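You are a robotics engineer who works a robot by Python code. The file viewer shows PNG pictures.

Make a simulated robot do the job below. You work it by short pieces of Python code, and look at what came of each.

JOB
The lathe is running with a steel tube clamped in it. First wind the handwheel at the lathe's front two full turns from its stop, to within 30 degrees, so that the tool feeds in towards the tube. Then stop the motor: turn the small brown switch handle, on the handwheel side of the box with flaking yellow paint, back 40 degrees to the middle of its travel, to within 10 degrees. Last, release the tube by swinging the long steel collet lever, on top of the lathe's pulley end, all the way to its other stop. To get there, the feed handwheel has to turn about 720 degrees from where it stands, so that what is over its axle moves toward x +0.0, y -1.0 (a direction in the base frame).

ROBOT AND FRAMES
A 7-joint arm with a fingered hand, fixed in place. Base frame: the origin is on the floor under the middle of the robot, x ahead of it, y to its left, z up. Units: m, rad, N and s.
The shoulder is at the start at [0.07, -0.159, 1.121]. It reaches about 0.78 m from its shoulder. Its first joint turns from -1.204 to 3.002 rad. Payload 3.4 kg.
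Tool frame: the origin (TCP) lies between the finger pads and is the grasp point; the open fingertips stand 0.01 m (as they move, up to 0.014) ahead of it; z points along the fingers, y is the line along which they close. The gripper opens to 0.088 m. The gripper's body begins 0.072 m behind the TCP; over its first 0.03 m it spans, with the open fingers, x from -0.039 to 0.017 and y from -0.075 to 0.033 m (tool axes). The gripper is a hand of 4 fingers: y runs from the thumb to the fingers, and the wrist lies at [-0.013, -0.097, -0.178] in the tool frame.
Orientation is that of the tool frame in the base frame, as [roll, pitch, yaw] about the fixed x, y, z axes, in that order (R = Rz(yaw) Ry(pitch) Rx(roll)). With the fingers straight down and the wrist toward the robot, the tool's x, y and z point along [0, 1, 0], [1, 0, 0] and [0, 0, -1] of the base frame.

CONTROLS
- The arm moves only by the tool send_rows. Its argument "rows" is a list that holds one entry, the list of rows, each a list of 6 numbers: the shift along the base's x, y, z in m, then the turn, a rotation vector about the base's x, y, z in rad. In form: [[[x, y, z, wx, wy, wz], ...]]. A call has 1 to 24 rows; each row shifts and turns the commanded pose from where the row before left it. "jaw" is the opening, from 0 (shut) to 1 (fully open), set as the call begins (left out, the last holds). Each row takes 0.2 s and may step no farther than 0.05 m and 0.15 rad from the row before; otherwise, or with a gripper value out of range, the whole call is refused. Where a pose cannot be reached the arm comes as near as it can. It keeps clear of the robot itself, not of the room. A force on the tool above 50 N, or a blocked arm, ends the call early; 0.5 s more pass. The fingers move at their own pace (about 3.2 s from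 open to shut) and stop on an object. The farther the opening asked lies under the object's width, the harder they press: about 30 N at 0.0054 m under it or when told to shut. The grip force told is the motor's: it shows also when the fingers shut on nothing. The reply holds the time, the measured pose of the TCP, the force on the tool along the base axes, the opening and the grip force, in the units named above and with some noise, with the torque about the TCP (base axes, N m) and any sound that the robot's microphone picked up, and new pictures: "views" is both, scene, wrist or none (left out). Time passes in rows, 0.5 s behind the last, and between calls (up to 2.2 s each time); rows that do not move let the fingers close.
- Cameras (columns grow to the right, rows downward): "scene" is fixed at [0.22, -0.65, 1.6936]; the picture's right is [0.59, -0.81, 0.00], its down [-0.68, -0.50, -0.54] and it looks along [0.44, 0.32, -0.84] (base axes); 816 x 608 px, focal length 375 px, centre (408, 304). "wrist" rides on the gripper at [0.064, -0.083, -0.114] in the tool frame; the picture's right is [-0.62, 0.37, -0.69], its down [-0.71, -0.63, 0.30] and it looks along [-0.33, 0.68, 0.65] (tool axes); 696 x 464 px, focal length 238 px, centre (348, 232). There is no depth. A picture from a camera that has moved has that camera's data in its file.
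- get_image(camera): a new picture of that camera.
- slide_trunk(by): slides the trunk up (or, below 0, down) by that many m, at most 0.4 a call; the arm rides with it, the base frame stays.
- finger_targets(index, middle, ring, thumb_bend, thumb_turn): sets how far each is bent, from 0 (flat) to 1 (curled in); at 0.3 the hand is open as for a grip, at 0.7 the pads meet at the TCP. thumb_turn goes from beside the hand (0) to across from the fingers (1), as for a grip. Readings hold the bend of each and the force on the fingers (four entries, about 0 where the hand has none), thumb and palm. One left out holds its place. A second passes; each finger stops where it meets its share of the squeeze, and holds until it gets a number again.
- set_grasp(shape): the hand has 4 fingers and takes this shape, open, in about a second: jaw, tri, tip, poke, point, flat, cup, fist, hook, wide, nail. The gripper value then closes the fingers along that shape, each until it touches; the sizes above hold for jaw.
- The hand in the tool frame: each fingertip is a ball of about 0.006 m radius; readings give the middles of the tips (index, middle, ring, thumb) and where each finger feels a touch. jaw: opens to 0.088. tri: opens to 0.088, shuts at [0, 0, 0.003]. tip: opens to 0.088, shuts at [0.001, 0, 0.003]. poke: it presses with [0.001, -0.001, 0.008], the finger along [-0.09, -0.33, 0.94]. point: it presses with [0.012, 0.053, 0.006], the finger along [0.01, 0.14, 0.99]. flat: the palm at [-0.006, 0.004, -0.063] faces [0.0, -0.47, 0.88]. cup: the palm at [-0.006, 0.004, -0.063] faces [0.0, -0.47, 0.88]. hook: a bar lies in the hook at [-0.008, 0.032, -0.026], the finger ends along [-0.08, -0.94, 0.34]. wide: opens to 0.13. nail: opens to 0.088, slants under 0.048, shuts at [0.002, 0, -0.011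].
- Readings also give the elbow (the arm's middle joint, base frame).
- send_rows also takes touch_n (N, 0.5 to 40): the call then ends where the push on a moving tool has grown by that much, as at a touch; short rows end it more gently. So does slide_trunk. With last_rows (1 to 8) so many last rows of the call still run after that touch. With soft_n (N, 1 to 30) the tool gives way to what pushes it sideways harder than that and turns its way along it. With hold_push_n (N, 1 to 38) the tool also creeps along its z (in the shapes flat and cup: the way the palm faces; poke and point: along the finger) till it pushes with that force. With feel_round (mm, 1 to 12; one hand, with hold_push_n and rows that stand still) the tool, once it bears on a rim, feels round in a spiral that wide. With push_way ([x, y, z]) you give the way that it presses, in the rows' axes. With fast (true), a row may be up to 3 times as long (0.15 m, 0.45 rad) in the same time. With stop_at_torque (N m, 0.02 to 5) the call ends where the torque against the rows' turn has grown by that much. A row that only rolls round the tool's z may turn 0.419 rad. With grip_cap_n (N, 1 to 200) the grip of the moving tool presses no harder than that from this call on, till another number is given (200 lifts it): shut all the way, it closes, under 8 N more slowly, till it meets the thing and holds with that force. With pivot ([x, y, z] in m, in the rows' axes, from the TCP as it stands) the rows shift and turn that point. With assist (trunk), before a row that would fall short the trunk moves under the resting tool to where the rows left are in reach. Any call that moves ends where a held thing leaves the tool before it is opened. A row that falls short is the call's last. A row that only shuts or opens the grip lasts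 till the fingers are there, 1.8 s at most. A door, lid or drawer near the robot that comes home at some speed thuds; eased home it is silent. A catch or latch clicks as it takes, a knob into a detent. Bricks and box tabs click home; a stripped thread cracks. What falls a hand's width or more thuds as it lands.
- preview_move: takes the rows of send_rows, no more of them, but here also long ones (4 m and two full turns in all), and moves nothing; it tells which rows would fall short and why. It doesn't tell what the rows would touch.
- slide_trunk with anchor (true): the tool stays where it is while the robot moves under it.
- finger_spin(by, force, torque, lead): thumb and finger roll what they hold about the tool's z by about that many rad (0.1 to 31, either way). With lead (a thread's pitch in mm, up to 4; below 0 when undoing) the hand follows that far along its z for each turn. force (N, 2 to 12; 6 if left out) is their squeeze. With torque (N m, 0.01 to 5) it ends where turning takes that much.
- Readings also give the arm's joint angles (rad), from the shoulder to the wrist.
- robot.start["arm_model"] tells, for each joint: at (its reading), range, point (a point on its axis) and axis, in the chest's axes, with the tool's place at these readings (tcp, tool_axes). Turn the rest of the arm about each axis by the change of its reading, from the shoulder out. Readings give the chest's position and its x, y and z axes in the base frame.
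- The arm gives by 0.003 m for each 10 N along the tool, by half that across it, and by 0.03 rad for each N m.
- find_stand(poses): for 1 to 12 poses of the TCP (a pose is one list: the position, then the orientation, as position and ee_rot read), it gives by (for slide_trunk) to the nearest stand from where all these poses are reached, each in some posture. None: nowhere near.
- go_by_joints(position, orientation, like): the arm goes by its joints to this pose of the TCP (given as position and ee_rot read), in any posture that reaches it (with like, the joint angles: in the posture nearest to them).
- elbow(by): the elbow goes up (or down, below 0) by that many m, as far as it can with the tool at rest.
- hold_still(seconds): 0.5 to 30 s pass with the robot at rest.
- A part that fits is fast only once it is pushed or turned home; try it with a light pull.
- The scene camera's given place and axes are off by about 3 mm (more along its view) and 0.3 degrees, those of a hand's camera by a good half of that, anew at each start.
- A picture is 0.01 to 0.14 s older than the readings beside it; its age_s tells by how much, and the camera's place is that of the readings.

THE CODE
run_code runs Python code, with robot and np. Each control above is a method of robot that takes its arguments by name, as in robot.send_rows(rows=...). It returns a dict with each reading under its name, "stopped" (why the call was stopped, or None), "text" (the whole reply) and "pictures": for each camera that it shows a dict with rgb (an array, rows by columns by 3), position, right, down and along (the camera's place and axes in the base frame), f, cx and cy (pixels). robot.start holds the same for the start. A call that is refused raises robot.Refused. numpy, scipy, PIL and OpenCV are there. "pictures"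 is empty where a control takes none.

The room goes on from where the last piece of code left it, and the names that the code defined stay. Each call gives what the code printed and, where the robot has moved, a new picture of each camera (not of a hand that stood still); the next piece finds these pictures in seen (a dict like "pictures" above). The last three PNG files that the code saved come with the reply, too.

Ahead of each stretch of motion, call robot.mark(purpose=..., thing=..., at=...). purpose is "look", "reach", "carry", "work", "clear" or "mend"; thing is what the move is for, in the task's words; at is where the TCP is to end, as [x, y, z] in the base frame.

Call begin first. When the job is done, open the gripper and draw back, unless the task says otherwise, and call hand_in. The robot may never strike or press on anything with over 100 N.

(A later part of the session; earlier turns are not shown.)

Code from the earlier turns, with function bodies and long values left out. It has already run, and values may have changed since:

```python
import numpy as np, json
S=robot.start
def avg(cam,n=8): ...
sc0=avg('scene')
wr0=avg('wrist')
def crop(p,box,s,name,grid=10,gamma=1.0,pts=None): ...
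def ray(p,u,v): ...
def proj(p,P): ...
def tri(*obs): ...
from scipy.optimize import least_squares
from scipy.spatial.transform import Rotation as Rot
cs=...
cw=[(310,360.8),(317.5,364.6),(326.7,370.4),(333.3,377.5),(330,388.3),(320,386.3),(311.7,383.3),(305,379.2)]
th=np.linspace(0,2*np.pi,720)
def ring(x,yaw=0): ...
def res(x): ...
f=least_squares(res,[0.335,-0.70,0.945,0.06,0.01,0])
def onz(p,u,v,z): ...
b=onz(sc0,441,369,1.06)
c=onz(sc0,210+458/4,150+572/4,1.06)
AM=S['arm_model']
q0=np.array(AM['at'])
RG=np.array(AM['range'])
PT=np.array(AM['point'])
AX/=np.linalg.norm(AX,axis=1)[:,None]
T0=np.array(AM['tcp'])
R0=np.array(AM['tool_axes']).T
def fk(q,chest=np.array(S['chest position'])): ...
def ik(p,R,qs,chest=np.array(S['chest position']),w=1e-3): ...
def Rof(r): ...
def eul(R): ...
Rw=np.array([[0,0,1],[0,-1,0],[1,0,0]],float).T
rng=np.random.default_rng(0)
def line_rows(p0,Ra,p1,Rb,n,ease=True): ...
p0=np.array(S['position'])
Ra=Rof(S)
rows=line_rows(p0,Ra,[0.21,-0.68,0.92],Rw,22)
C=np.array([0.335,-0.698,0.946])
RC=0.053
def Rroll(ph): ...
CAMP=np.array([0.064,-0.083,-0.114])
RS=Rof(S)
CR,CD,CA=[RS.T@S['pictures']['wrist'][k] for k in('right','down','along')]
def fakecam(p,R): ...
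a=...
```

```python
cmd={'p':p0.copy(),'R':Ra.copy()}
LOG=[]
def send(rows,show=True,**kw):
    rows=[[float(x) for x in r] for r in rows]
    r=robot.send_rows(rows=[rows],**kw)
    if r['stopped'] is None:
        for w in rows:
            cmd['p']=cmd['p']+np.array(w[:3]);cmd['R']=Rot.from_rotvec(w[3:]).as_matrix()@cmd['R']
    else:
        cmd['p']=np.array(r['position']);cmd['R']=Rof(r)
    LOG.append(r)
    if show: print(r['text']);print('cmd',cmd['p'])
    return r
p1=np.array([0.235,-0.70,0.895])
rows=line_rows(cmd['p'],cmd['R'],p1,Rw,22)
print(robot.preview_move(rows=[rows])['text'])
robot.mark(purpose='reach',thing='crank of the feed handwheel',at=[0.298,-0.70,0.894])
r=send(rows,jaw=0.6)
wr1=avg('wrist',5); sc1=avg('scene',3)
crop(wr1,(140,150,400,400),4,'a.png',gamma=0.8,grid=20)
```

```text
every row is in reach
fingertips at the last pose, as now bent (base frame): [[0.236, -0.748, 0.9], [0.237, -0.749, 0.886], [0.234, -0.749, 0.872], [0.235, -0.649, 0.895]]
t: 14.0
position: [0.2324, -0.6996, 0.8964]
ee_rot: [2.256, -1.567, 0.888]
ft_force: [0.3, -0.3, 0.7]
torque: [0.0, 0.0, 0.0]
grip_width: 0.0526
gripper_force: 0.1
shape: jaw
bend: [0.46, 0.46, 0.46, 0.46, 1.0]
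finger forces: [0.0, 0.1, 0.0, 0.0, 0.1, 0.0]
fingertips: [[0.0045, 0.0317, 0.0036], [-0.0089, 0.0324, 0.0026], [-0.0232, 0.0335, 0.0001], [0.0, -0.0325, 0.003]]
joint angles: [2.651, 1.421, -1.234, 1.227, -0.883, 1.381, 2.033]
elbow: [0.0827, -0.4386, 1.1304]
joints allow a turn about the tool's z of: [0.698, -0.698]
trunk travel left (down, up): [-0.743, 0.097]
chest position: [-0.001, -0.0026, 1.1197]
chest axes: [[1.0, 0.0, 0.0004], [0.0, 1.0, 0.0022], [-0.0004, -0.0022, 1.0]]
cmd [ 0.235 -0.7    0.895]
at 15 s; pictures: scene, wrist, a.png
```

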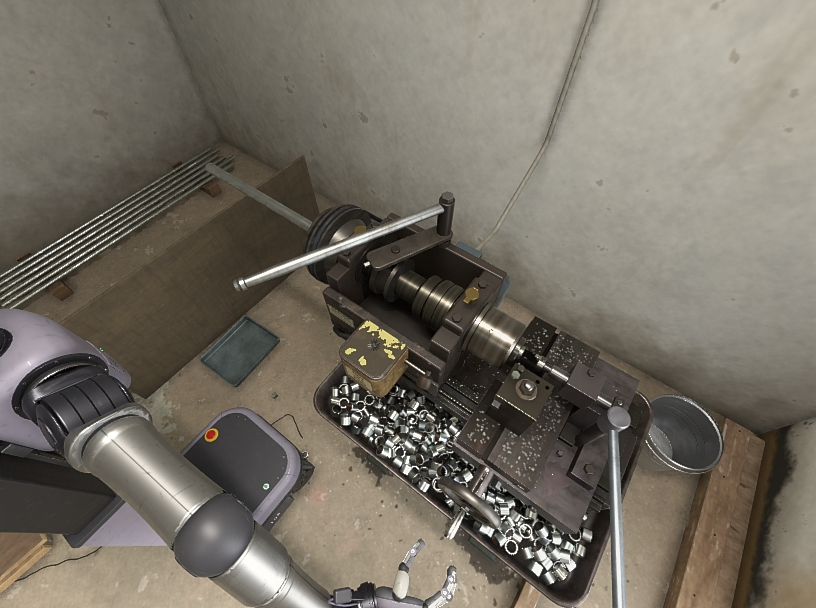

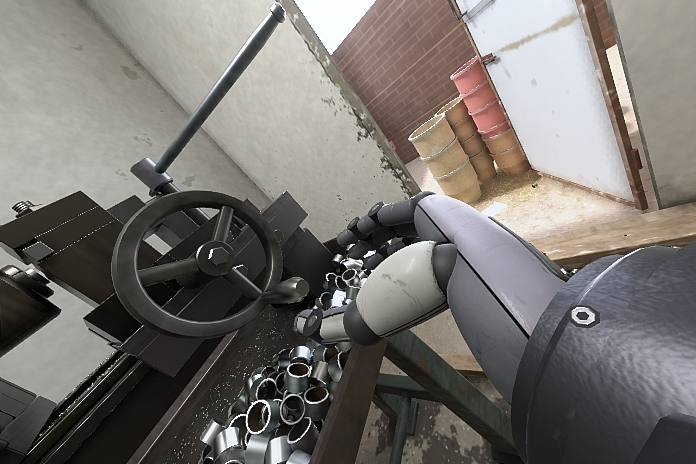

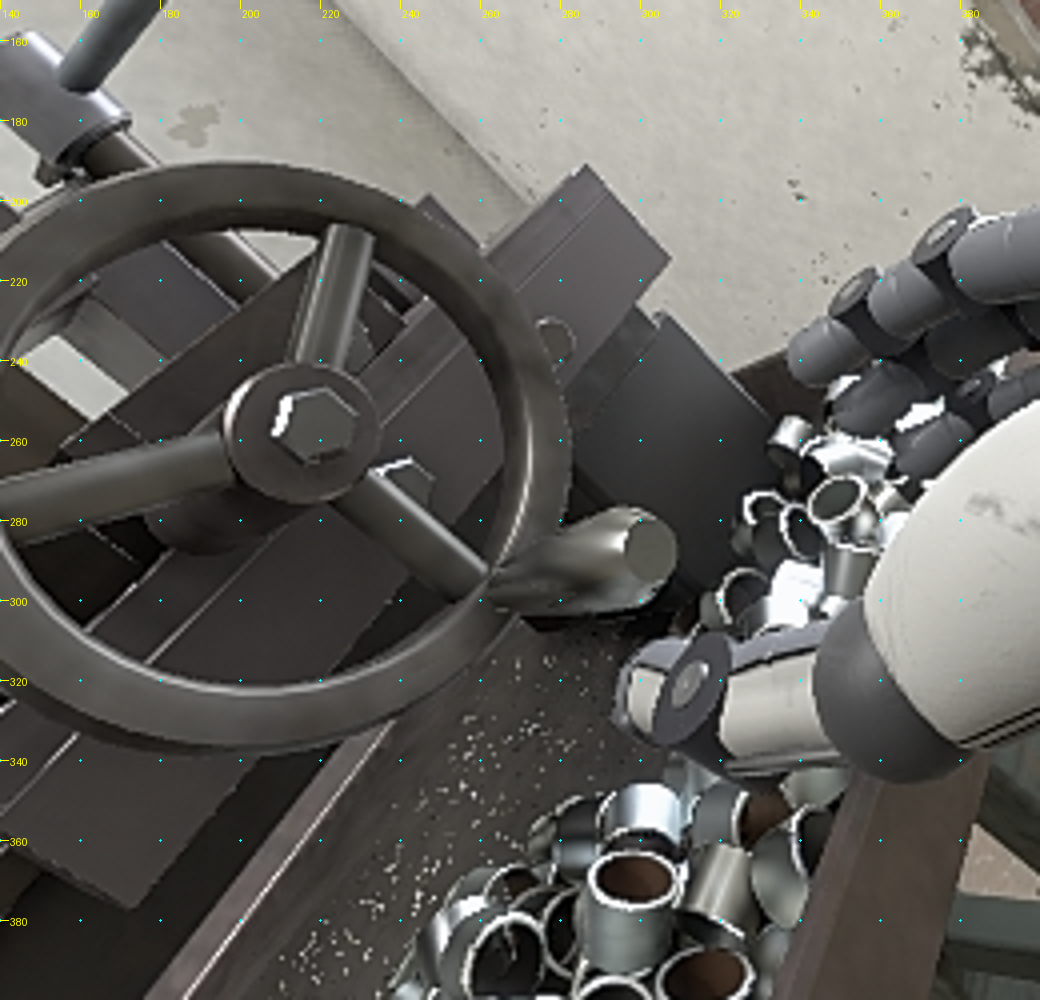

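```python
print({k:v for k,v in wr1.items() if k!='rgb'})
print('tip',tri((sc0,447.5,538),(wr0,287.5,398),(wr1,302.3,287.3)))
print('tip',tri((sc0,447.5,538),(wr1,302.3,287.3)))
print('root',tri((sc0,463,510),(wr1,265,297)))
print('hub bolt',tri((sc0,464.5,511),(wr1,220,256.3)))
def onx(p,u,v,x):
    o,d=ray(p,u,v);return o+d*(x-o[0])/d[0]
for x in(0.32,0.325,0.33): print(x,onx(wr1,215.5,258,x),onx(wr1,265,297,x))
pts=[np.array([0.327,C[1]+R_*np.cos(a),C[2]+R_*np.sin(a)]) for R_ in(0.049,0.062) for a in np.linspace(0,6.28,40)]
crop(wr1,(100,180,330,350),5,'a.png',gamma=0.7,grid=10,pts=pts)
tips=[np.array(r['position'])+Rof(r)@np.array(t) for t in r['fingertips']]
crop(sc1,(380,460,520,608),7,'b.png',gamma=0.8,pts=tips+pts)
print([proj(wr1,t) for t in tips])
```

```text
{'position': array([ 0.1189, -0.617 ,  0.9614]), 'right': array([-0.695 , -0.3698, -0.6167]), 'down': array([ 0.3009,  0.6294, -0.7165]), 'along': array([ 0.6531, -0.6835, -0.3261]), 'f': 237.8, 'cx': 348.0, 'cy': 232.0, 'age_s': 0.043}
tip (array([ 0.2717, -0.6995,  0.8939]), [array([-0.5,  0.4]), array([ 0.7, -0.2]), array([0.2, 1.2])])
tip (array([ 0.2725, -0.7002,  0.8943]), [array([0.1, 0.2]), array([-0.3,  0.3])])
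root (array([ 0.3271, -0.6987,  0.896 ]), [array([-0.1, -0.1]), array([ 0.2, -0.2])])
hub bolt (array([ 0.3205, -0.6979,  0.9485]), [array([-0.3, -0.4]), array([ 0.8, -0.7])])
0.32 [ 0.32   -0.6936  0.95  ] [ 0.32   -0.6956  0.8983]
0.325 [ 0.325  -0.6955  0.9497] [ 0.325  -0.6976  0.8967]
0.33 [ 0.33   -0.6974  0.9494] [ 0.33   -0.6995  0.8951]
[array([345.3567, 240.9842]), array([357.7423, 252.5233]), array([371.8836, 263.5166]), array([307.7557, 322.6372])]
at 15 s; pictures: a.png, b.png
```

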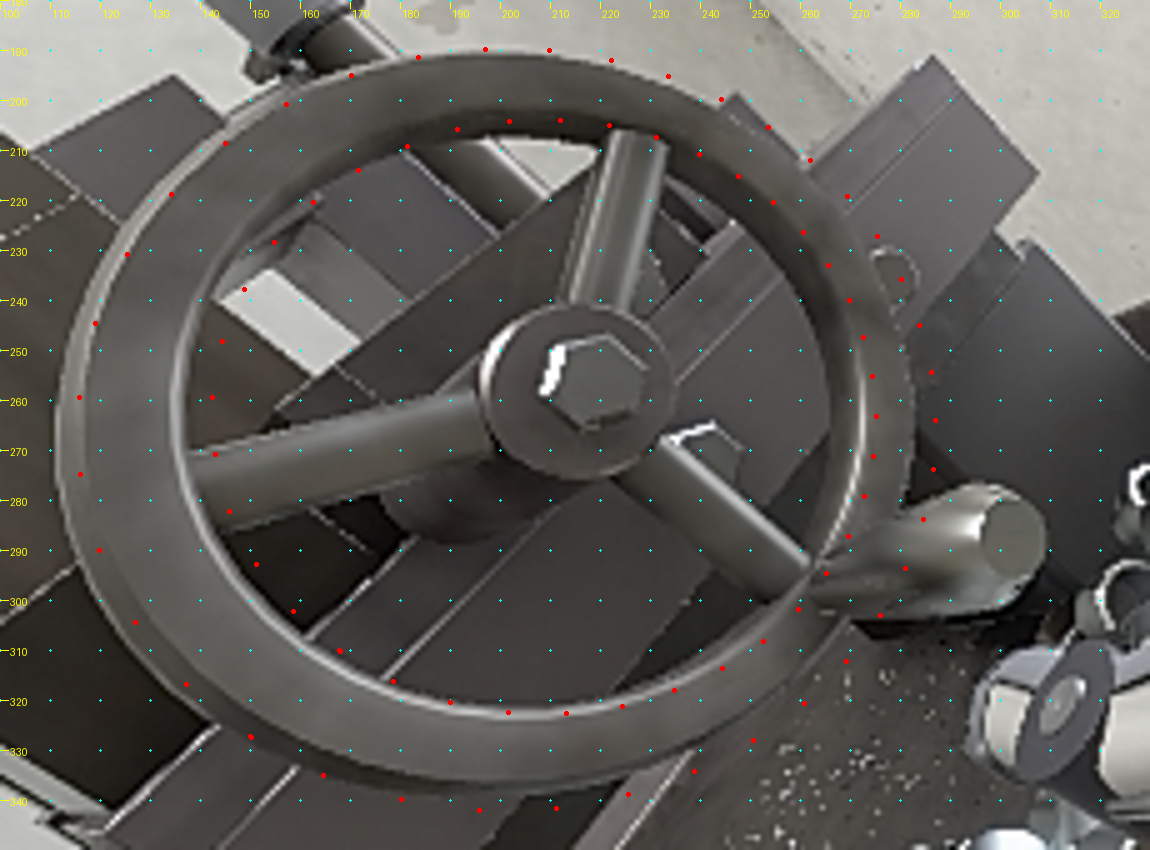

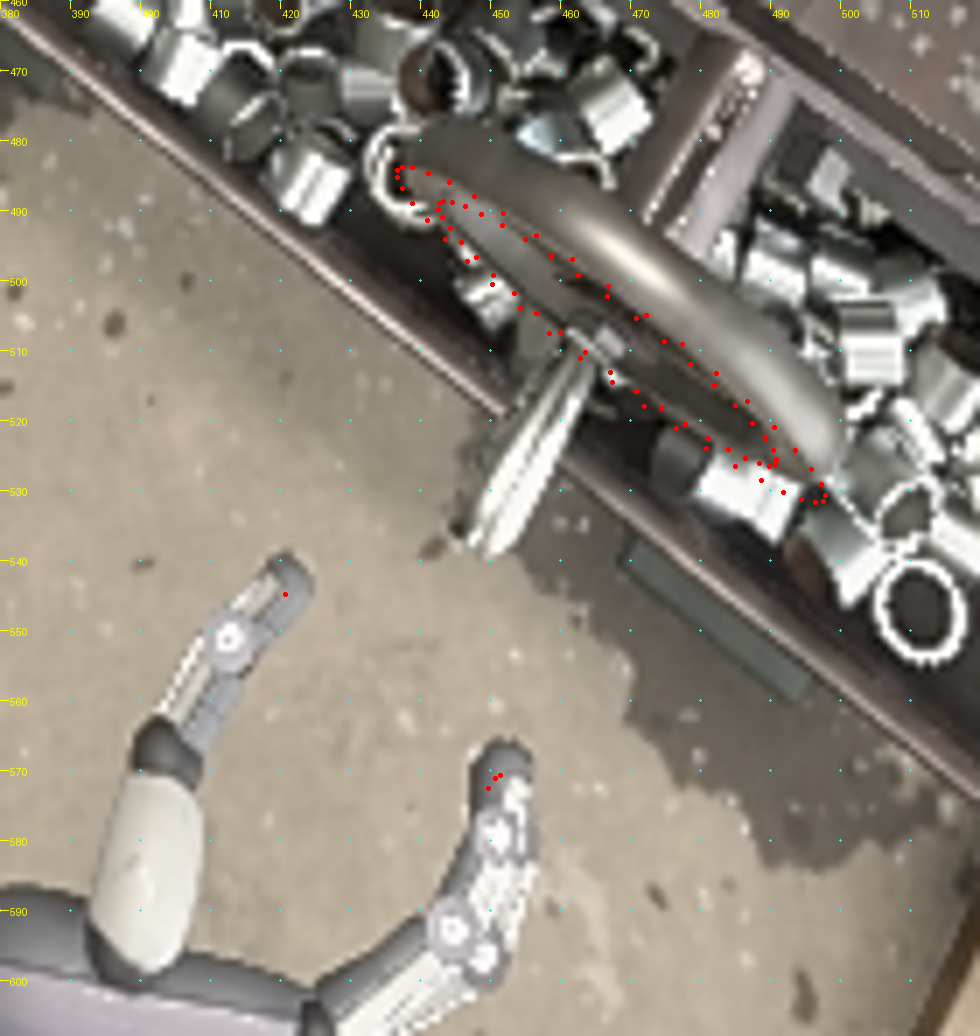

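```python
robot.mark(purpose='reach',thing='crank of the feed handwheel',at=[0.291,-0.6993,0.8964])
rows=line_rows(cmd['p'],cmd['R'],cmd['p']+[0.0585,0.0003,0],cmd['R'],5)
r=send(rows,jaw=0.42,show=False)
print(r['position'],r['ft_force'],r['stopped'],r['finger forces'])
if r['stopped'] is None and np.linalg.norm(r['ft_force'])<3:
    r=send([[0]*6]*4,jaw=0.0,grip_cap_n=15)
wr2=avg('wrist',3); sc2=avg('scene',3)
crop(wr2,(200,180,460,380),4,'a.png',gamma=0.7,grid=20)
crop(sc2,(390,460,520,590),7,'b.png',gamma=0.8)
```

```text
[0.2929, -0.698, 0.8961] [-0.1, -0.1, -0.4] None [0.0, 0.0, 0.0, 0.0, 0.0, 0.0]
t: 18.5
position: [0.2934, -0.6984, 0.8964]
ee_rot: [2.256, -1.567, 0.888]
ft_force: [-0.3, -0.6, 0.8]
mean force: [0.08, -0.37, 0.28]
torque: [0.01, 0.01, 0.01]
grip_width: 0.0098
gripper_force: 10.1
shape: jaw
bend: [0.67, 0.66, 0.71, 0.64, 1.0]
finger forces: [6.1, 4.5, 0.1, 0.0, 8.3, 0.0]
fingertips: [[0.005, 0.0088, 0.0037], [-0.0094, 0.0094, 0.003], [-0.0239, 0.004, -0.0002], [-0.001, -0.0121, 0.0012]]
touch: [[0.0032, 0.0065, 0.0028], [-0.0067, 0.0073, 0.0027], -, [0.0006, -0.0075, 0.0011]]
joint angles: [2.59, 1.412, -0.984, 1.216, -0.909, 1.23, 1.927]
elbow: [0.0927, -0.439, 1.1315]
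joints allow a turn about the tool's z of: [0.698, -0.698]
trunk travel left (down, up): [-0.743, 0.097]
chest position: [0.0, -0.002, 1.1208]
chest axes: [[1.0, 0.0, 0.0002], [0.0, 1.0, 0.0022], [-0.0002, -0.0022, 1.0]]
cmd [ 0.2935 -0.6997  0.895 ]
at 19 s; pictures: scene, wrist, a.png, b.png
```

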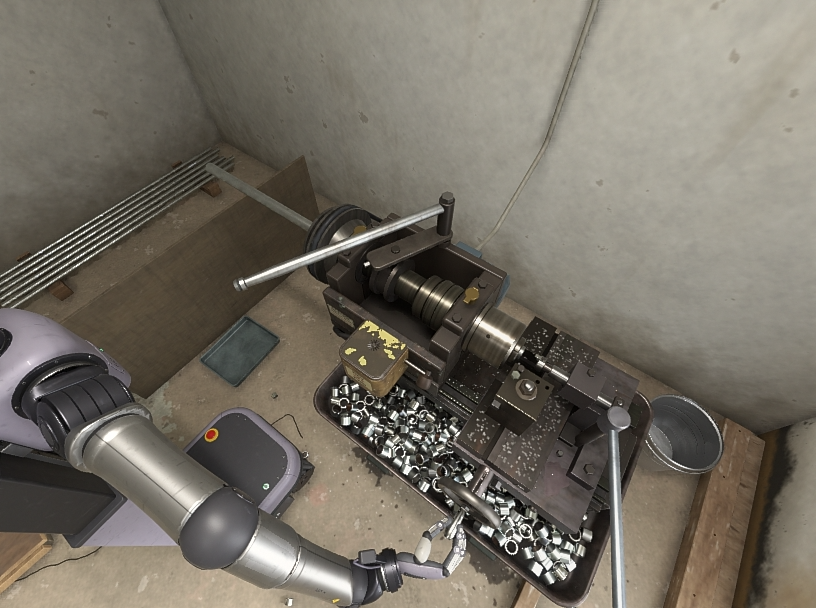

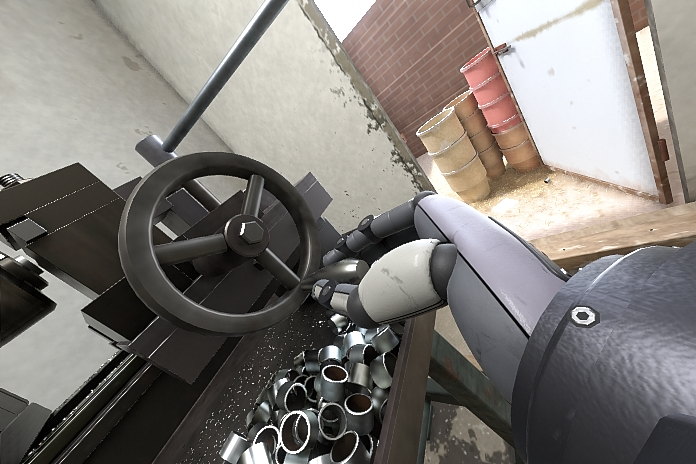

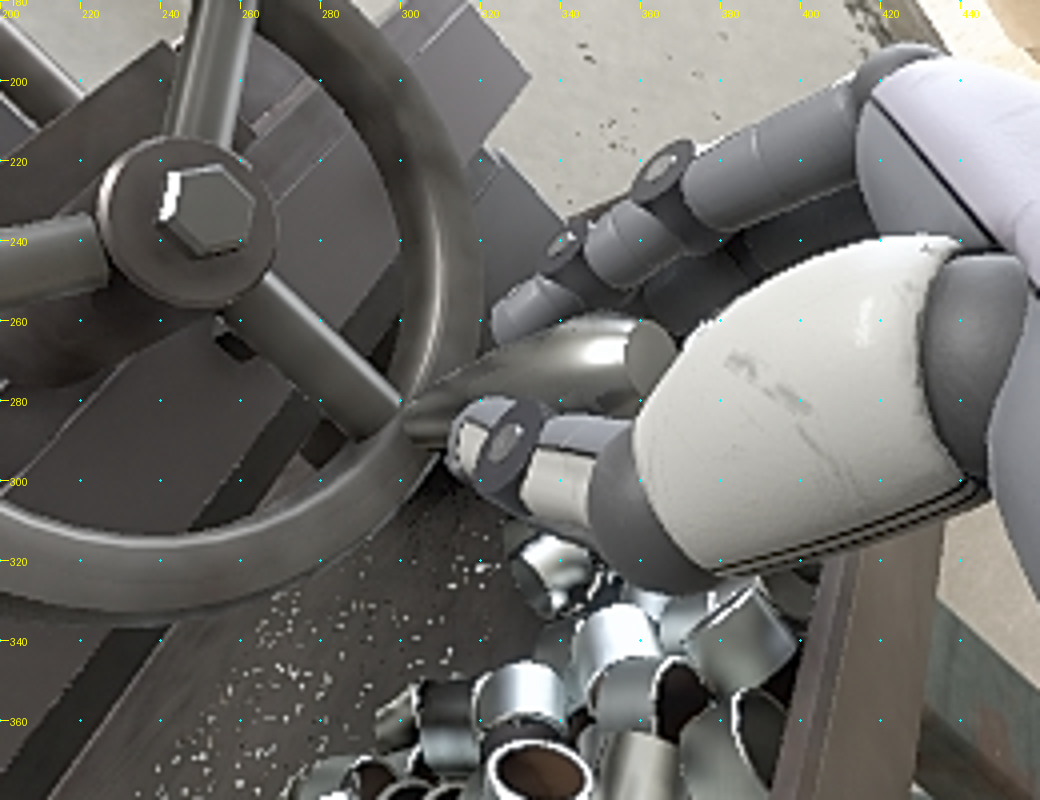

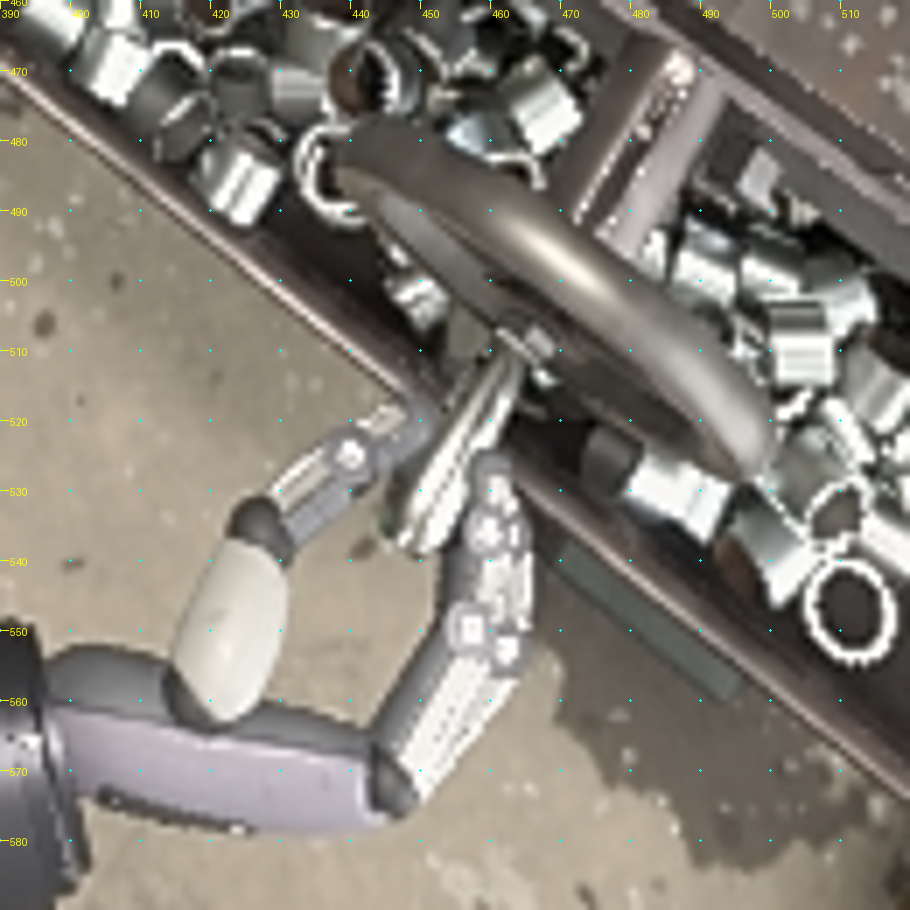

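```python
print('hub bolt',tri((sc0,464.5,511),(wr1,220,256.3),(wr2,252.5,232.5)), onx(wr2,252.5,232.5,0.3205))
print('tip',tri((sc0,447.5,538),(wr1,302.3,287.3),(wr2,363,269)))
RC=0.0545; ang={'a':np.radians(-1.5)}
def arc(to_deg,step=15,ramp=True):
    a0=ang['a'];a1=np.radians(to_deg);n=int(np.ceil(abs(a1-a0)/np.radians(step)))
    A=np.linspace(a0,a1,n+1);P=np.c_[0*A,RC*np.sin(A),-RC*np.cos(A)];ang['a']=a1
    return [list(d)+[0,0,0] for d in np.diff(P,axis=0)]
pstart=cmd['p'].copy()
robot.mark(purpose='work',thing='feed handwheel, two full turns',at=[0.2934,-0.6984,0.8964])
r=send(arc(90,12))
wr3=avg('wrist',2)
crop(wr3,(160,120,480,420),3,'a.png',gamma=0.7,grid=20)
```

```text
hub bolt (array([ 0.3207, -0.6977,  0.9485]), [array([-0.3, -0.6]), array([ 0.5, -0.5]), array([ 0.7, -0.6])]) [ 0.3205 -0.6969  0.9486]
tip (array([ 0.2719, -0.7006,  0.894 ]), [array([0. , 0.7]), array([0.7, 0. ]), array([-2.2,  1. ])])
t: 21.4
position: [0.2932, -0.6443, 0.9485]
ee_rot: [3.065, -1.565, 0.074]
ft_force: [1.9, -5.4, -3.0]
torque: [-0.02, -0.04, -0.06]
grip_width: 0.0063
gripper_force: 14.4
shape: jaw
bend: [0.71, 0.64, 0.7, 0.68, 1.0]
finger forces: [0.0, 6.1, 4.4, 0.1, 0.0, 0.0]
fingertips: [[0.004, 0.0043, 0.0017], [-0.0087, 0.0123, 0.0042], [-0.0242, 0.0033, 0.0003], [0.0014, -0.0037, 0.0005]]
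touch: [-, [-0.0095, 0.0085, 0.0041], [-0.0204, 0.0023, 0.0004], -]
joint angles: [2.608, 1.094, -1.155, 1.665, -0.733, 1.436, 1.892]
elbow: [0.1375, -0.4214, 1.2034]
joints allow a turn about the tool's z of: [0.873, -1.571]
trunk travel left (down, up): [-0.743, 0.097]
chest position: [0.0002, -0.0055, 1.1214]
chest axes: [[1.0, -0.0001, -0.0004], [0.0001, 1.0, 0.0038], [0.0004, -0.0038, 1.0]]
cmd [ 0.2935 -0.6438  0.9495]
at 22 s; pictures: scene, wrist, a.png
```

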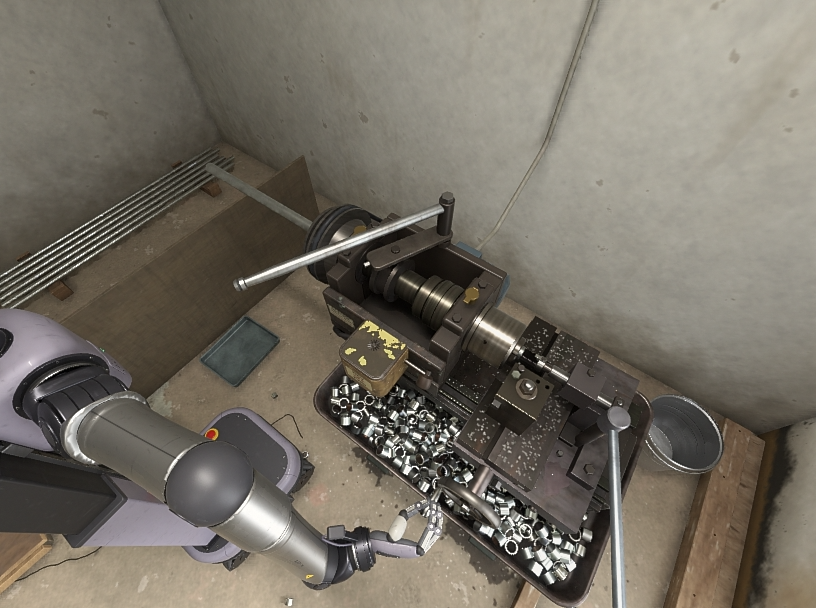

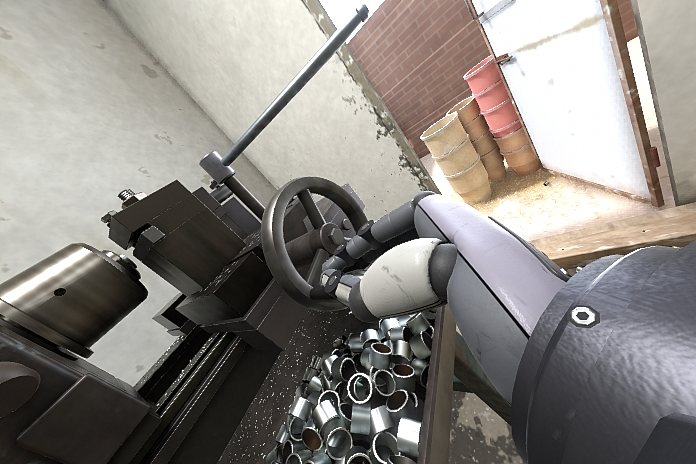

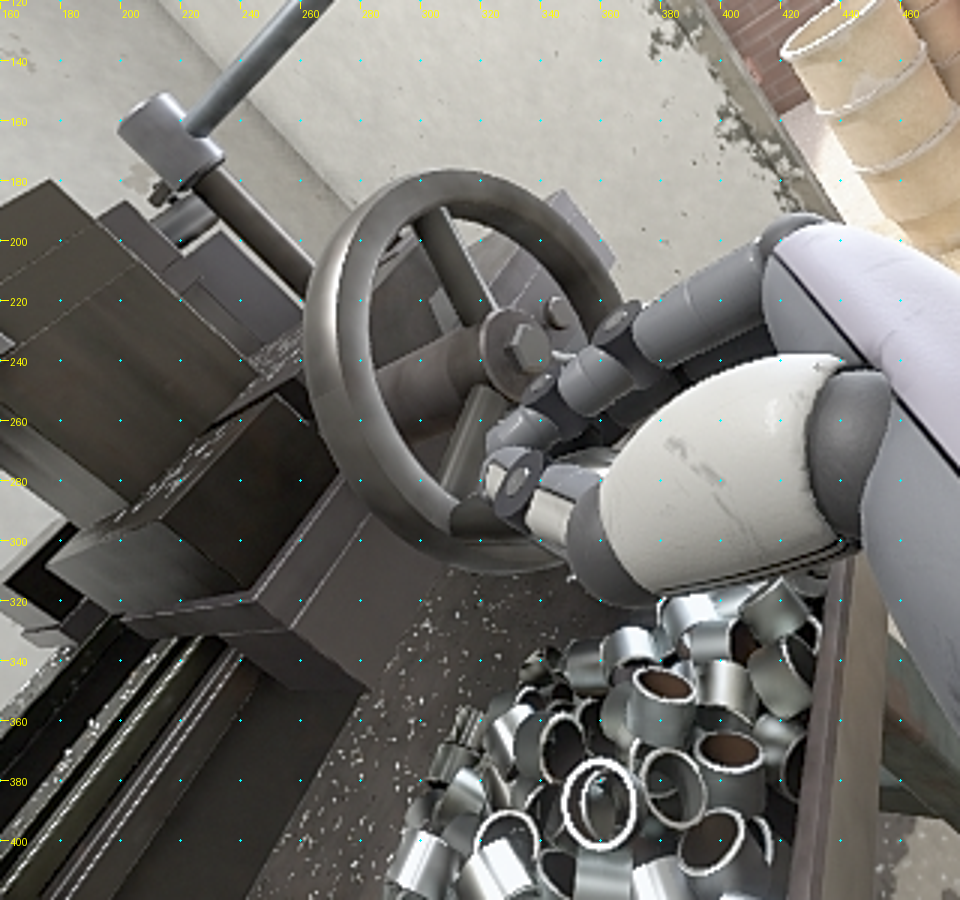

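```python
r2=LOG[-2];P2=np.array(r2['position']);R2=Rof(r2)
def totool(X,r): return Rof(r).T@(np.array(X)-r['position'])
for k,(u,v,x) in dict(MCP=(447,573,.009),PIP=(457,549.7,.011),PIPb=(462.3,552.6,.011),DIP=(459.5,535.7,.011),tip=(460,525,.005),tbase=(421,562,.0),tMCP=(426.5,534,.006),tIP=(440,524.8,.006),palm1=(432,562,.005),palm2=(442,564.5,.005),back=(430,579,.005)).items():
    print(k,totool(onz(sc2,u,v,P2[2]+x),r2))
r1=LOG[0]
for k,(u,v,x) in dict(PIP=(444.3,592.7,.011),DIP=(450.7,579.3,.011),tip=(451.5,566,.005),tMCP=(403.5,567,.006),tIP=(412.5,551.3,.006)).items():
    print('open',k,totool(onz(sc1,u,v,r1['position'][2]+x),r1))
sc3=avg('scene',5)
crop(sc3,(310,460,520,600),6,'a.png',gamma=0.7)
crop(sc2,(330,500,480,608),8,'b.png',gamma=0.7)
crop(sc0,(80,190,290,360),6,'c.png',gamma=0.7)
print(robot.get_image(camera='wrist').keys())
```

```text
MCP [ 0.0088  0.0278 -0.0647]
PIP [ 0.0109  0.0236 -0.0264]
PIPb [ 0.0108  0.0334 -0.0245]
DIP [ 0.0109  0.0161 -0.006 ]
tip [0.005  0.0085 0.0092]
tbase [-0.0001 -0.0167 -0.0783]
tMCP [ 0.006  -0.0328 -0.0384]
tIP [ 0.006  -0.0211 -0.0122]
palm1 [ 0.0048 -0.0014 -0.067 ]
palm2 [ 0.0048  0.0146 -0.0597]
back [ 0.0048  0.0093 -0.0888]
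open PIP [ 0.0108  0.0375 -0.0288]
open DIP [ 0.0109  0.0363 -0.0073]
open tip [0.0049 0.028  0.0093]
open tMCP [ 0.006  -0.0383 -0.041 ]
open tIP [ 0.0061 -0.039  -0.0134]
dict_keys(['stopped', 'text', 'taken', 'pictures'])
at 25 s; pictures: a.png, b.png, c.png
```

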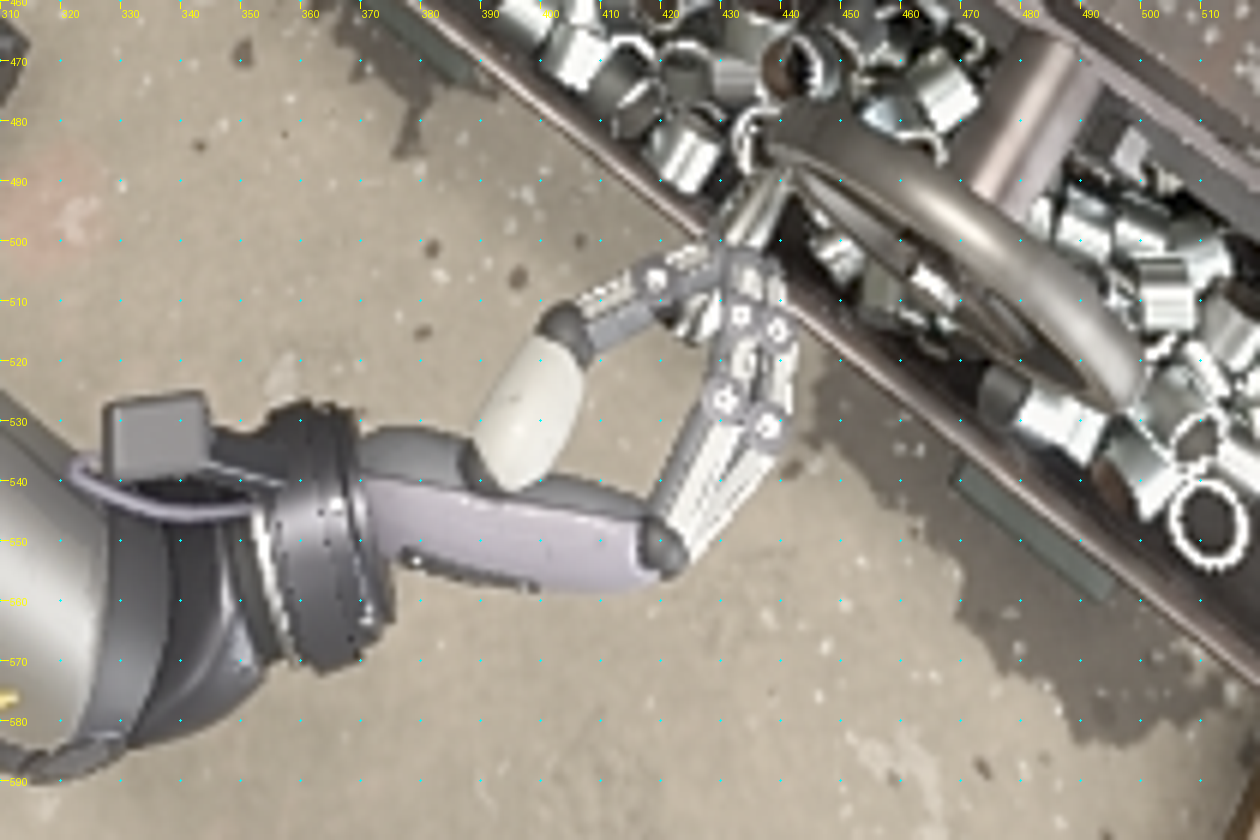

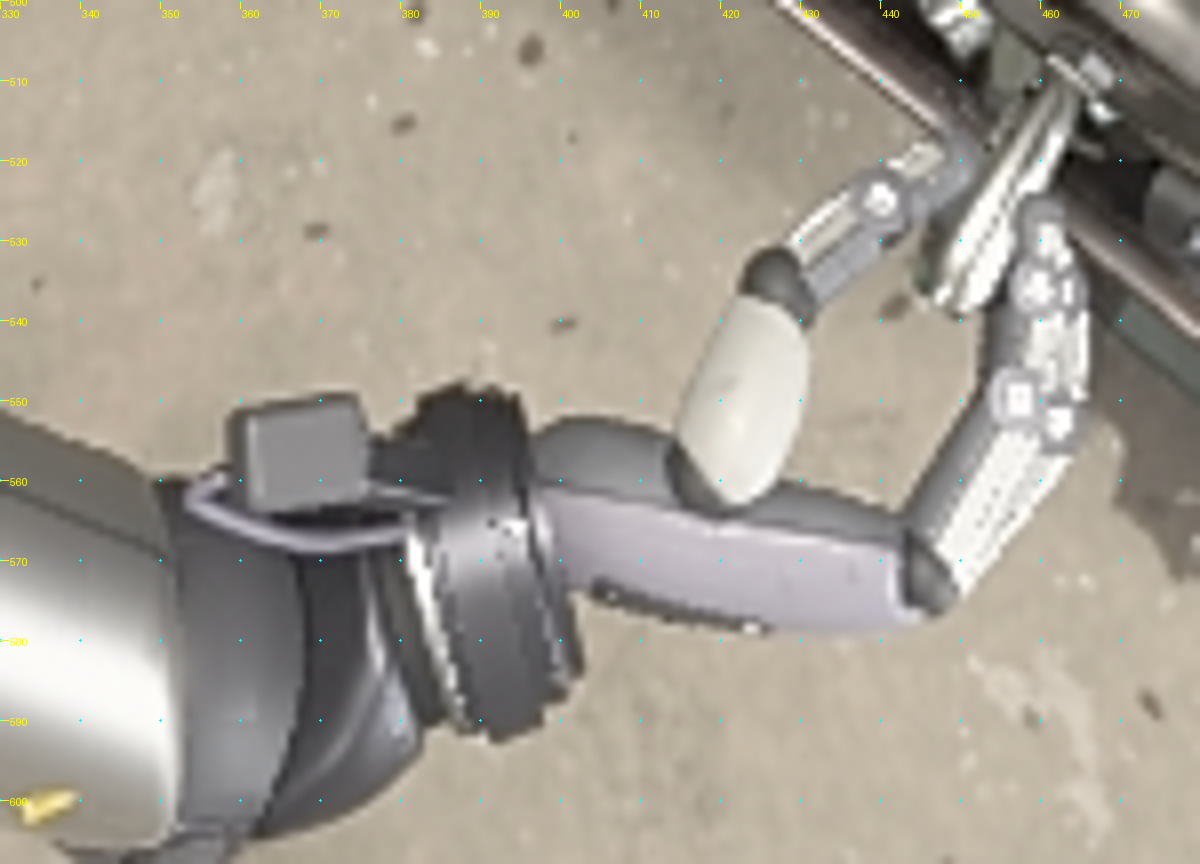

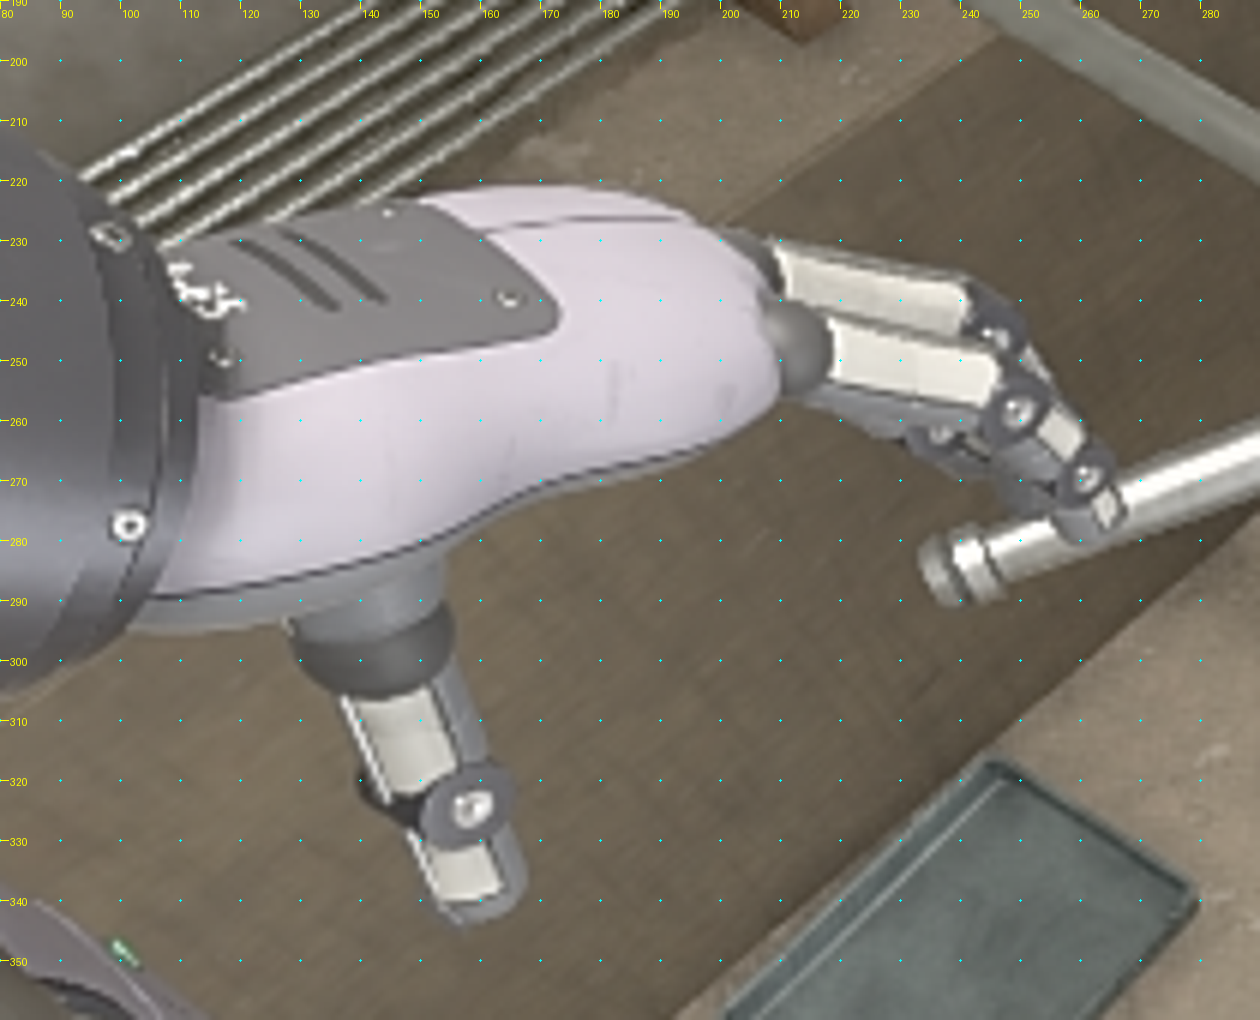

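```python
def plane_line(p,a,b):
    o,d1=ray(p,*a);_,d2=ray(p,*b);n=np.cross(d1,d2);return o,n/np.linalg.norm(n)
def onplane(p,u,v,o2,n):
    o,d=ray(p,u,v);return o+d*((o2-o)@n)/(d@n)
o,n=plane_line(sc0,(425,497),(489,549))
print('tray rim',onplane(wr2,425,330,o,n),onplane(wr2,400,450,o,n),onplane(wr0,290,393,o,n))
# crank now
rn=LOG[-1];print('crank root now',tri((sc3,440.5,488.5),(wr3,315,291)))
C=np.array([0.326,-0.6975,0.9487])
hT=np.array([0,0.882,0.471]);nT=np.array([0,-0.471,0.882]);xT=np.array([1.,0,0])
def RB2(gam,beta):
    g=np.radians(gam);b=np.radians(beta)
    h0=np.array([0,-np.cos(g),-np.sin(g)]);x0=np.array([-1.,0,0]);n=np.cross(x0,h0)
    h=np.cos(b)*h0-np.sin(b)*x0;x=np.cross(h,n)
    return np.c_[x,h,n]@np.c_[xT,hT,nT].T
GP=np.array([-0.016,0.0055,-0.0505])
def crank(adeg,x=0.29):
    a=np.radians(adeg);return np.array([x,C[1]+RC*np.sin(a),C[2]-RC*np.cos(a)])
for gam in(15,25,35,45,60):
    Rb=Rot.from_matrix(RB2(gam,6)).as_matrix();p1=crank(78)-Rb@GP
    q=np.array(rn['joint angles']);p=cmd['p'].copy();R=cmd['R'].copy();me=0
    for w in line_rows(p,R,p1,Rb,16):
        p=p+w[:3];R=Rot.from_rotvec(w[3:]).as_matrix()@R;q,e=ik(p,R,q,w=3e-3);me=max(me,e)
    print(gam,'rot',np.degrees(np.linalg.norm(Rot.from_matrix(Rb@cmd['R'].T).as_rotvec())).round(),q.round(2),round(me,4),fk(q)[2][3],fk(q)[2][5])
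    cam=fakecam(p1,Rb);print('  see wheel',proj(cam,C),'switch',proj(cam,[0.445,-0.52,1.03]),cam['position'])
    Q=[]
    for a in np.linspace(78,438,13):
        q,e=ik(crank(a)-Rb@GP,Rb,q,w=3e-3);Q.append(q)
    print('  ',np.min(Q,0).round(2),np.max(Q,0).round(2))
crop(wr3,(0,330,130,464),8,'a.png',gamma=0.55)
```

```text
tray rim [ 0.3171 -0.7519  0.7547] [ 0.3166 -0.6489  0.7619] [ 0.3385 -0.9197  0.5446]
crank root now (array([ 0.3261, -0.6457,  0.9384]), [array([0.1, 0.4]), array([-0.6,  0.6])])
15 rot 97.0 [ 2.97  1.4  -0.76  1.63 -0.06  1.6   2.54] 0.0 [ 0.095  -0.4389  1.1448] [ 0.271  -0.4836  0.9139]
  see wheel [395.1396 275.8406] switch [633.6223 892.6152] [ 0.1992 -0.5448  0.9492]
   [ 2.85  1.2  -0.8   1.09 -0.33  1.18  2.44] [ 2.97  1.71 -0.53  1.69  0.08  1.6   2.59]
25 rot 102.0 [ 2.97  1.29 -0.78  1.7   0.12  1.45  2.58] 0.0 [ 0.1001 -0.434   1.1762] [ 0.271  -0.482   0.9422]
  see wheel [388.1751 285.1536] switch [762.298  984.6224] [ 0.1992 -0.5484  0.9662]
   [ 2.88  1.09 -0.83  1.18 -0.07  1.07  2.45] [ 2.97  1.56 -0.58  1.75  0.25  1.45  2.62]
35 rot 106.0 [ 2.97  1.18 -0.8   1.75  0.29  1.26  2.6 ] 0.0 [ 0.1048 -0.426   1.2051] [ 0.2709 -0.4853  0.9703]
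  see wheel [382.3994 295.2766] switch [ 916.639  1052.9631] [ 0.1992 -0.5549  0.9824]
   [ 2.81  1.   -0.85  1.23  0.17  0.89  2.46] [ 2.97  1.43 -0.59  1.79  0.41  1.26  2.64]
45 rot 112.0 [ 2.97  1.08 -0.82  1.76  0.46  1.05  2.59] 0.0 [ 0.1088 -0.4163  1.2299] [ 0.2709 -0.4934  0.9974]
  see wheel [377.9379 306.1677] switch [1070.5986 1067.2477] [ 0.1992 -0.564   0.9973]
   [ 2.76  0.92 -0.87  1.23  0.39  0.7   2.41] [ 2.97  1.31 -0.62  1.79  0.61  1.05  2.63]
60 rot 120.0 [ 2.97  0.97 -0.85  1.72  0.76  0.73  2.43] 0.0 [ 0.1126 -0.4032  1.2555] [ 0.271  -0.5141  1.0344]
  see wheel [374.0744 323.822 ] switch [1210.233   949.6825] [ 0.1992 -0.5823  1.016 ]
   [ 2.7   0.83 -0.89  1.16  0.71  0.43  1.97] [ 2.97  1.2  -0.66  1.74  1.2   0.73  2.47]
at 25 s; pictures: a.png
```

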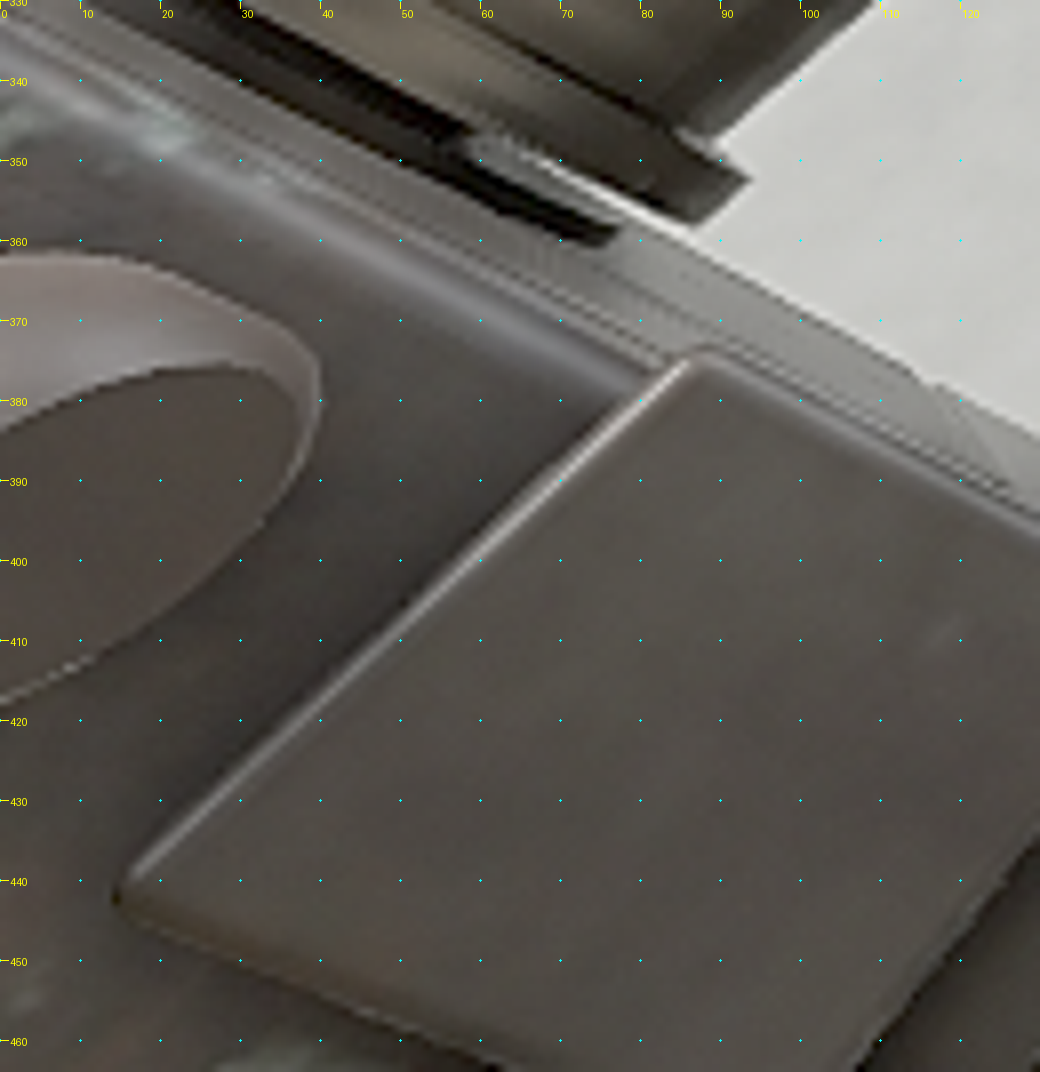

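```python
def seg(a,b,r,n=8): return [(np.array(a)+(np.array(b)-np.array(a))*t,r) for t in np.linspace(0,1,n)]
def handmodel(w):
    k=(w-0.01)/0.0426;H=[]
    for x,ex in((0.005,0),(-0.009,0.005),(-0.023,0)):
        M=(x,0.027,-0.064);P=(x,0.0236+0.014*k+ex,-0.027);D=(x,0.016+0.02*k+ex*.6,-0.006);T=(x,w/2+0.005,0.003)
        H+=seg(M,P,0.007)+seg(P,D,0.0065)+seg(D,T,0.006,4)
    B=(0,-0.017,-0.078);M=(0,-0.033-0.0055*k,-0.039);I=(0,-0.021-0.018*k,-0.012);T=(0,-w/2-0.006,0.002)
    H+=seg(B,M,0.0125)+seg(M,I,0.008)+seg(I,T,0.0065,4)
    for x in(-0.028,-0.016,-0.004,0.009):
        c=np.array([x,0.004,-0.063])-0.0115*nT
        H+=seg(c-0.06*hT,c+0.015*hT,0.0115,12)
    j7=np.array([0,0.6,0.8]);W=np.array([-0.013,-0.097,-0.178])
    H+=seg(W,W+0.065*j7,0.04,4)+[(CAMP-0.012*CA,0.02)]
    return np.array([h[0] for h in H]),np.array([h[1] for h in H])
def rows_from(poses):
    rows=[];p,R=cmd['p'],cmd['R']
    for pp,RR in poses:
        rows.append(list(np.r_[pp-p,Rot.from_matrix(RR@R.T).as_rotvec()]));p,R=pp,RR
    return rows
def slerp(Ra,Rb,s): return Rot.from_rotvec(Rot.from_matrix(Rb@Ra.T).as_rotvec()*s).as_matrix()@Ra
def ss(t): t=np.clip(t,0,1);return 3*t*t-2*t**3
Rg=RB2(30,6);ck=np.array([0.29,-0.6450,0.9372])
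g0=cmd['R'].T@(ck-cmd['p']);g1=GP+0.005*nT
poses=[];N=24
for i in range(1,N+1):
    t=np.clip((i-3)/(N-3),0,1)
    R=slerp(cmd['R'],Rg,0.6*ss(t/0.9)+0.4*min(t/0.9,1));g=g0+(g1-g0)*ss((t-0.15)/0.8)
    p=ck-R@g+np.array([-0.016*np.sin(np.pi*t),0,0]);poses.append((p,R))
    w=min(0.066,0.006+0.027*0.2*i);Hp,Hr=handmodel(w);Wp=p+Hp@R.T
    near=np.hypot(Wp[:,1]-C[1],Wp[:,2]-C[2])<0.0625+Hr
    dcr=np.sqrt((Wp[:,1]-ck[1])**2+(Wp[:,2]-ck[2])**2+np.maximum(0.279-Wp[:,0],0)**2)-Hr-0.0095
    print(i,p,'maxx',round((Wp[near,0]+Hr[near]).max(),3),'crank',round(dcr.min(),4),dcr.argmin())
rows=rows_from(poses);print(np.abs(rows).max(0),max(np.linalg.norm(w[3:]) for w in rows))
print(robot.preview_move(rows=[rows])['text'])
```

```text
1 [ 0.2935 -0.6438  0.9495] maxx 0.303 crank -0.0055 39
2 [ 0.2935 -0.6438  0.9495] maxx 0.303 crank -0.0029 39
3 [ 0.2935 -0.6438  0.9495] maxx 0.303 crank -0.0003 39
4 [ 0.2907 -0.6441  0.9496] maxx 0.3 crank 0.0025 39
5 [ 0.2877 -0.6446  0.9498] maxx 0.298 crank 0.0054 39
6 [ 0.2847 -0.6451  0.9499] maxx 0.296 crank 0.0082 39
7 [ 0.2821 -0.6457  0.9501] maxx 0.294 crank 0.011 39
8 [ 0.2802 -0.6465  0.9505] maxx 0.293 crank 0.0139 39
9 [ 0.2789 -0.6476  0.9512] maxx 0.292 crank 0.017 39
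10 [ 0.2782 -0.6491  0.9523] maxx 0.292 crank 0.0201 59
11 [ 0.2777 -0.651   0.9538] maxx 0.293 crank 0.023 59
12 [ 0.2774 -0.6534  0.9556] maxx 0.294 crank 0.0239 59
13 [ 0.277  -0.6563  0.9575] maxx 0.296 crank 0.0248 59
14 [ 0.2764 -0.6596  0.9595] maxx 0.297 crank 0.0242 45
15 [ 0.2756 -0.6632  0.9613] maxx 0.298 crank 0.0222 45
16 [ 0.2745 -0.6669  0.9628] maxx 0.299 crank 0.0202 44
17 [ 0.2734 -0.6707  0.9638] maxx 0.3 crank 0.0179 103
18 [ 0.2723 -0.6742  0.9644] maxx 0.301 crank 0.0144 102
19 [ 0.2713 -0.6774  0.9645] maxx 0.301 crank 0.0112 102
20 [ 0.2707 -0.6801  0.9642] maxx 0.302 crank 0.0089 102
21 [ 0.2706 -0.6822  0.9637] maxx 0.306 crank 0.0072 102
22 [ 0.2714 -0.6835  0.9632] maxx 0.31 crank 0.0062 90
23 [ 0.2737 -0.6838  0.9634] maxx 0.312 crank 0.0058 90
24 [ 0.2761 -0.6838  0.9634] maxx 0.314 crank 0.0058 90
[0.003  0.0038 0.002  0.0601 0.0978 0.0484] 0.12458988305798642
every row is in reach
fingertips at the last pose, as now bent (base frame): [[0.272, -0.688, 0.961], [0.286, -0.692, 0.958], [0.299, -0.683, 0.963], [0.274, -0.682, 0.965]]
at 28 s; pictures: scene, wrist
```

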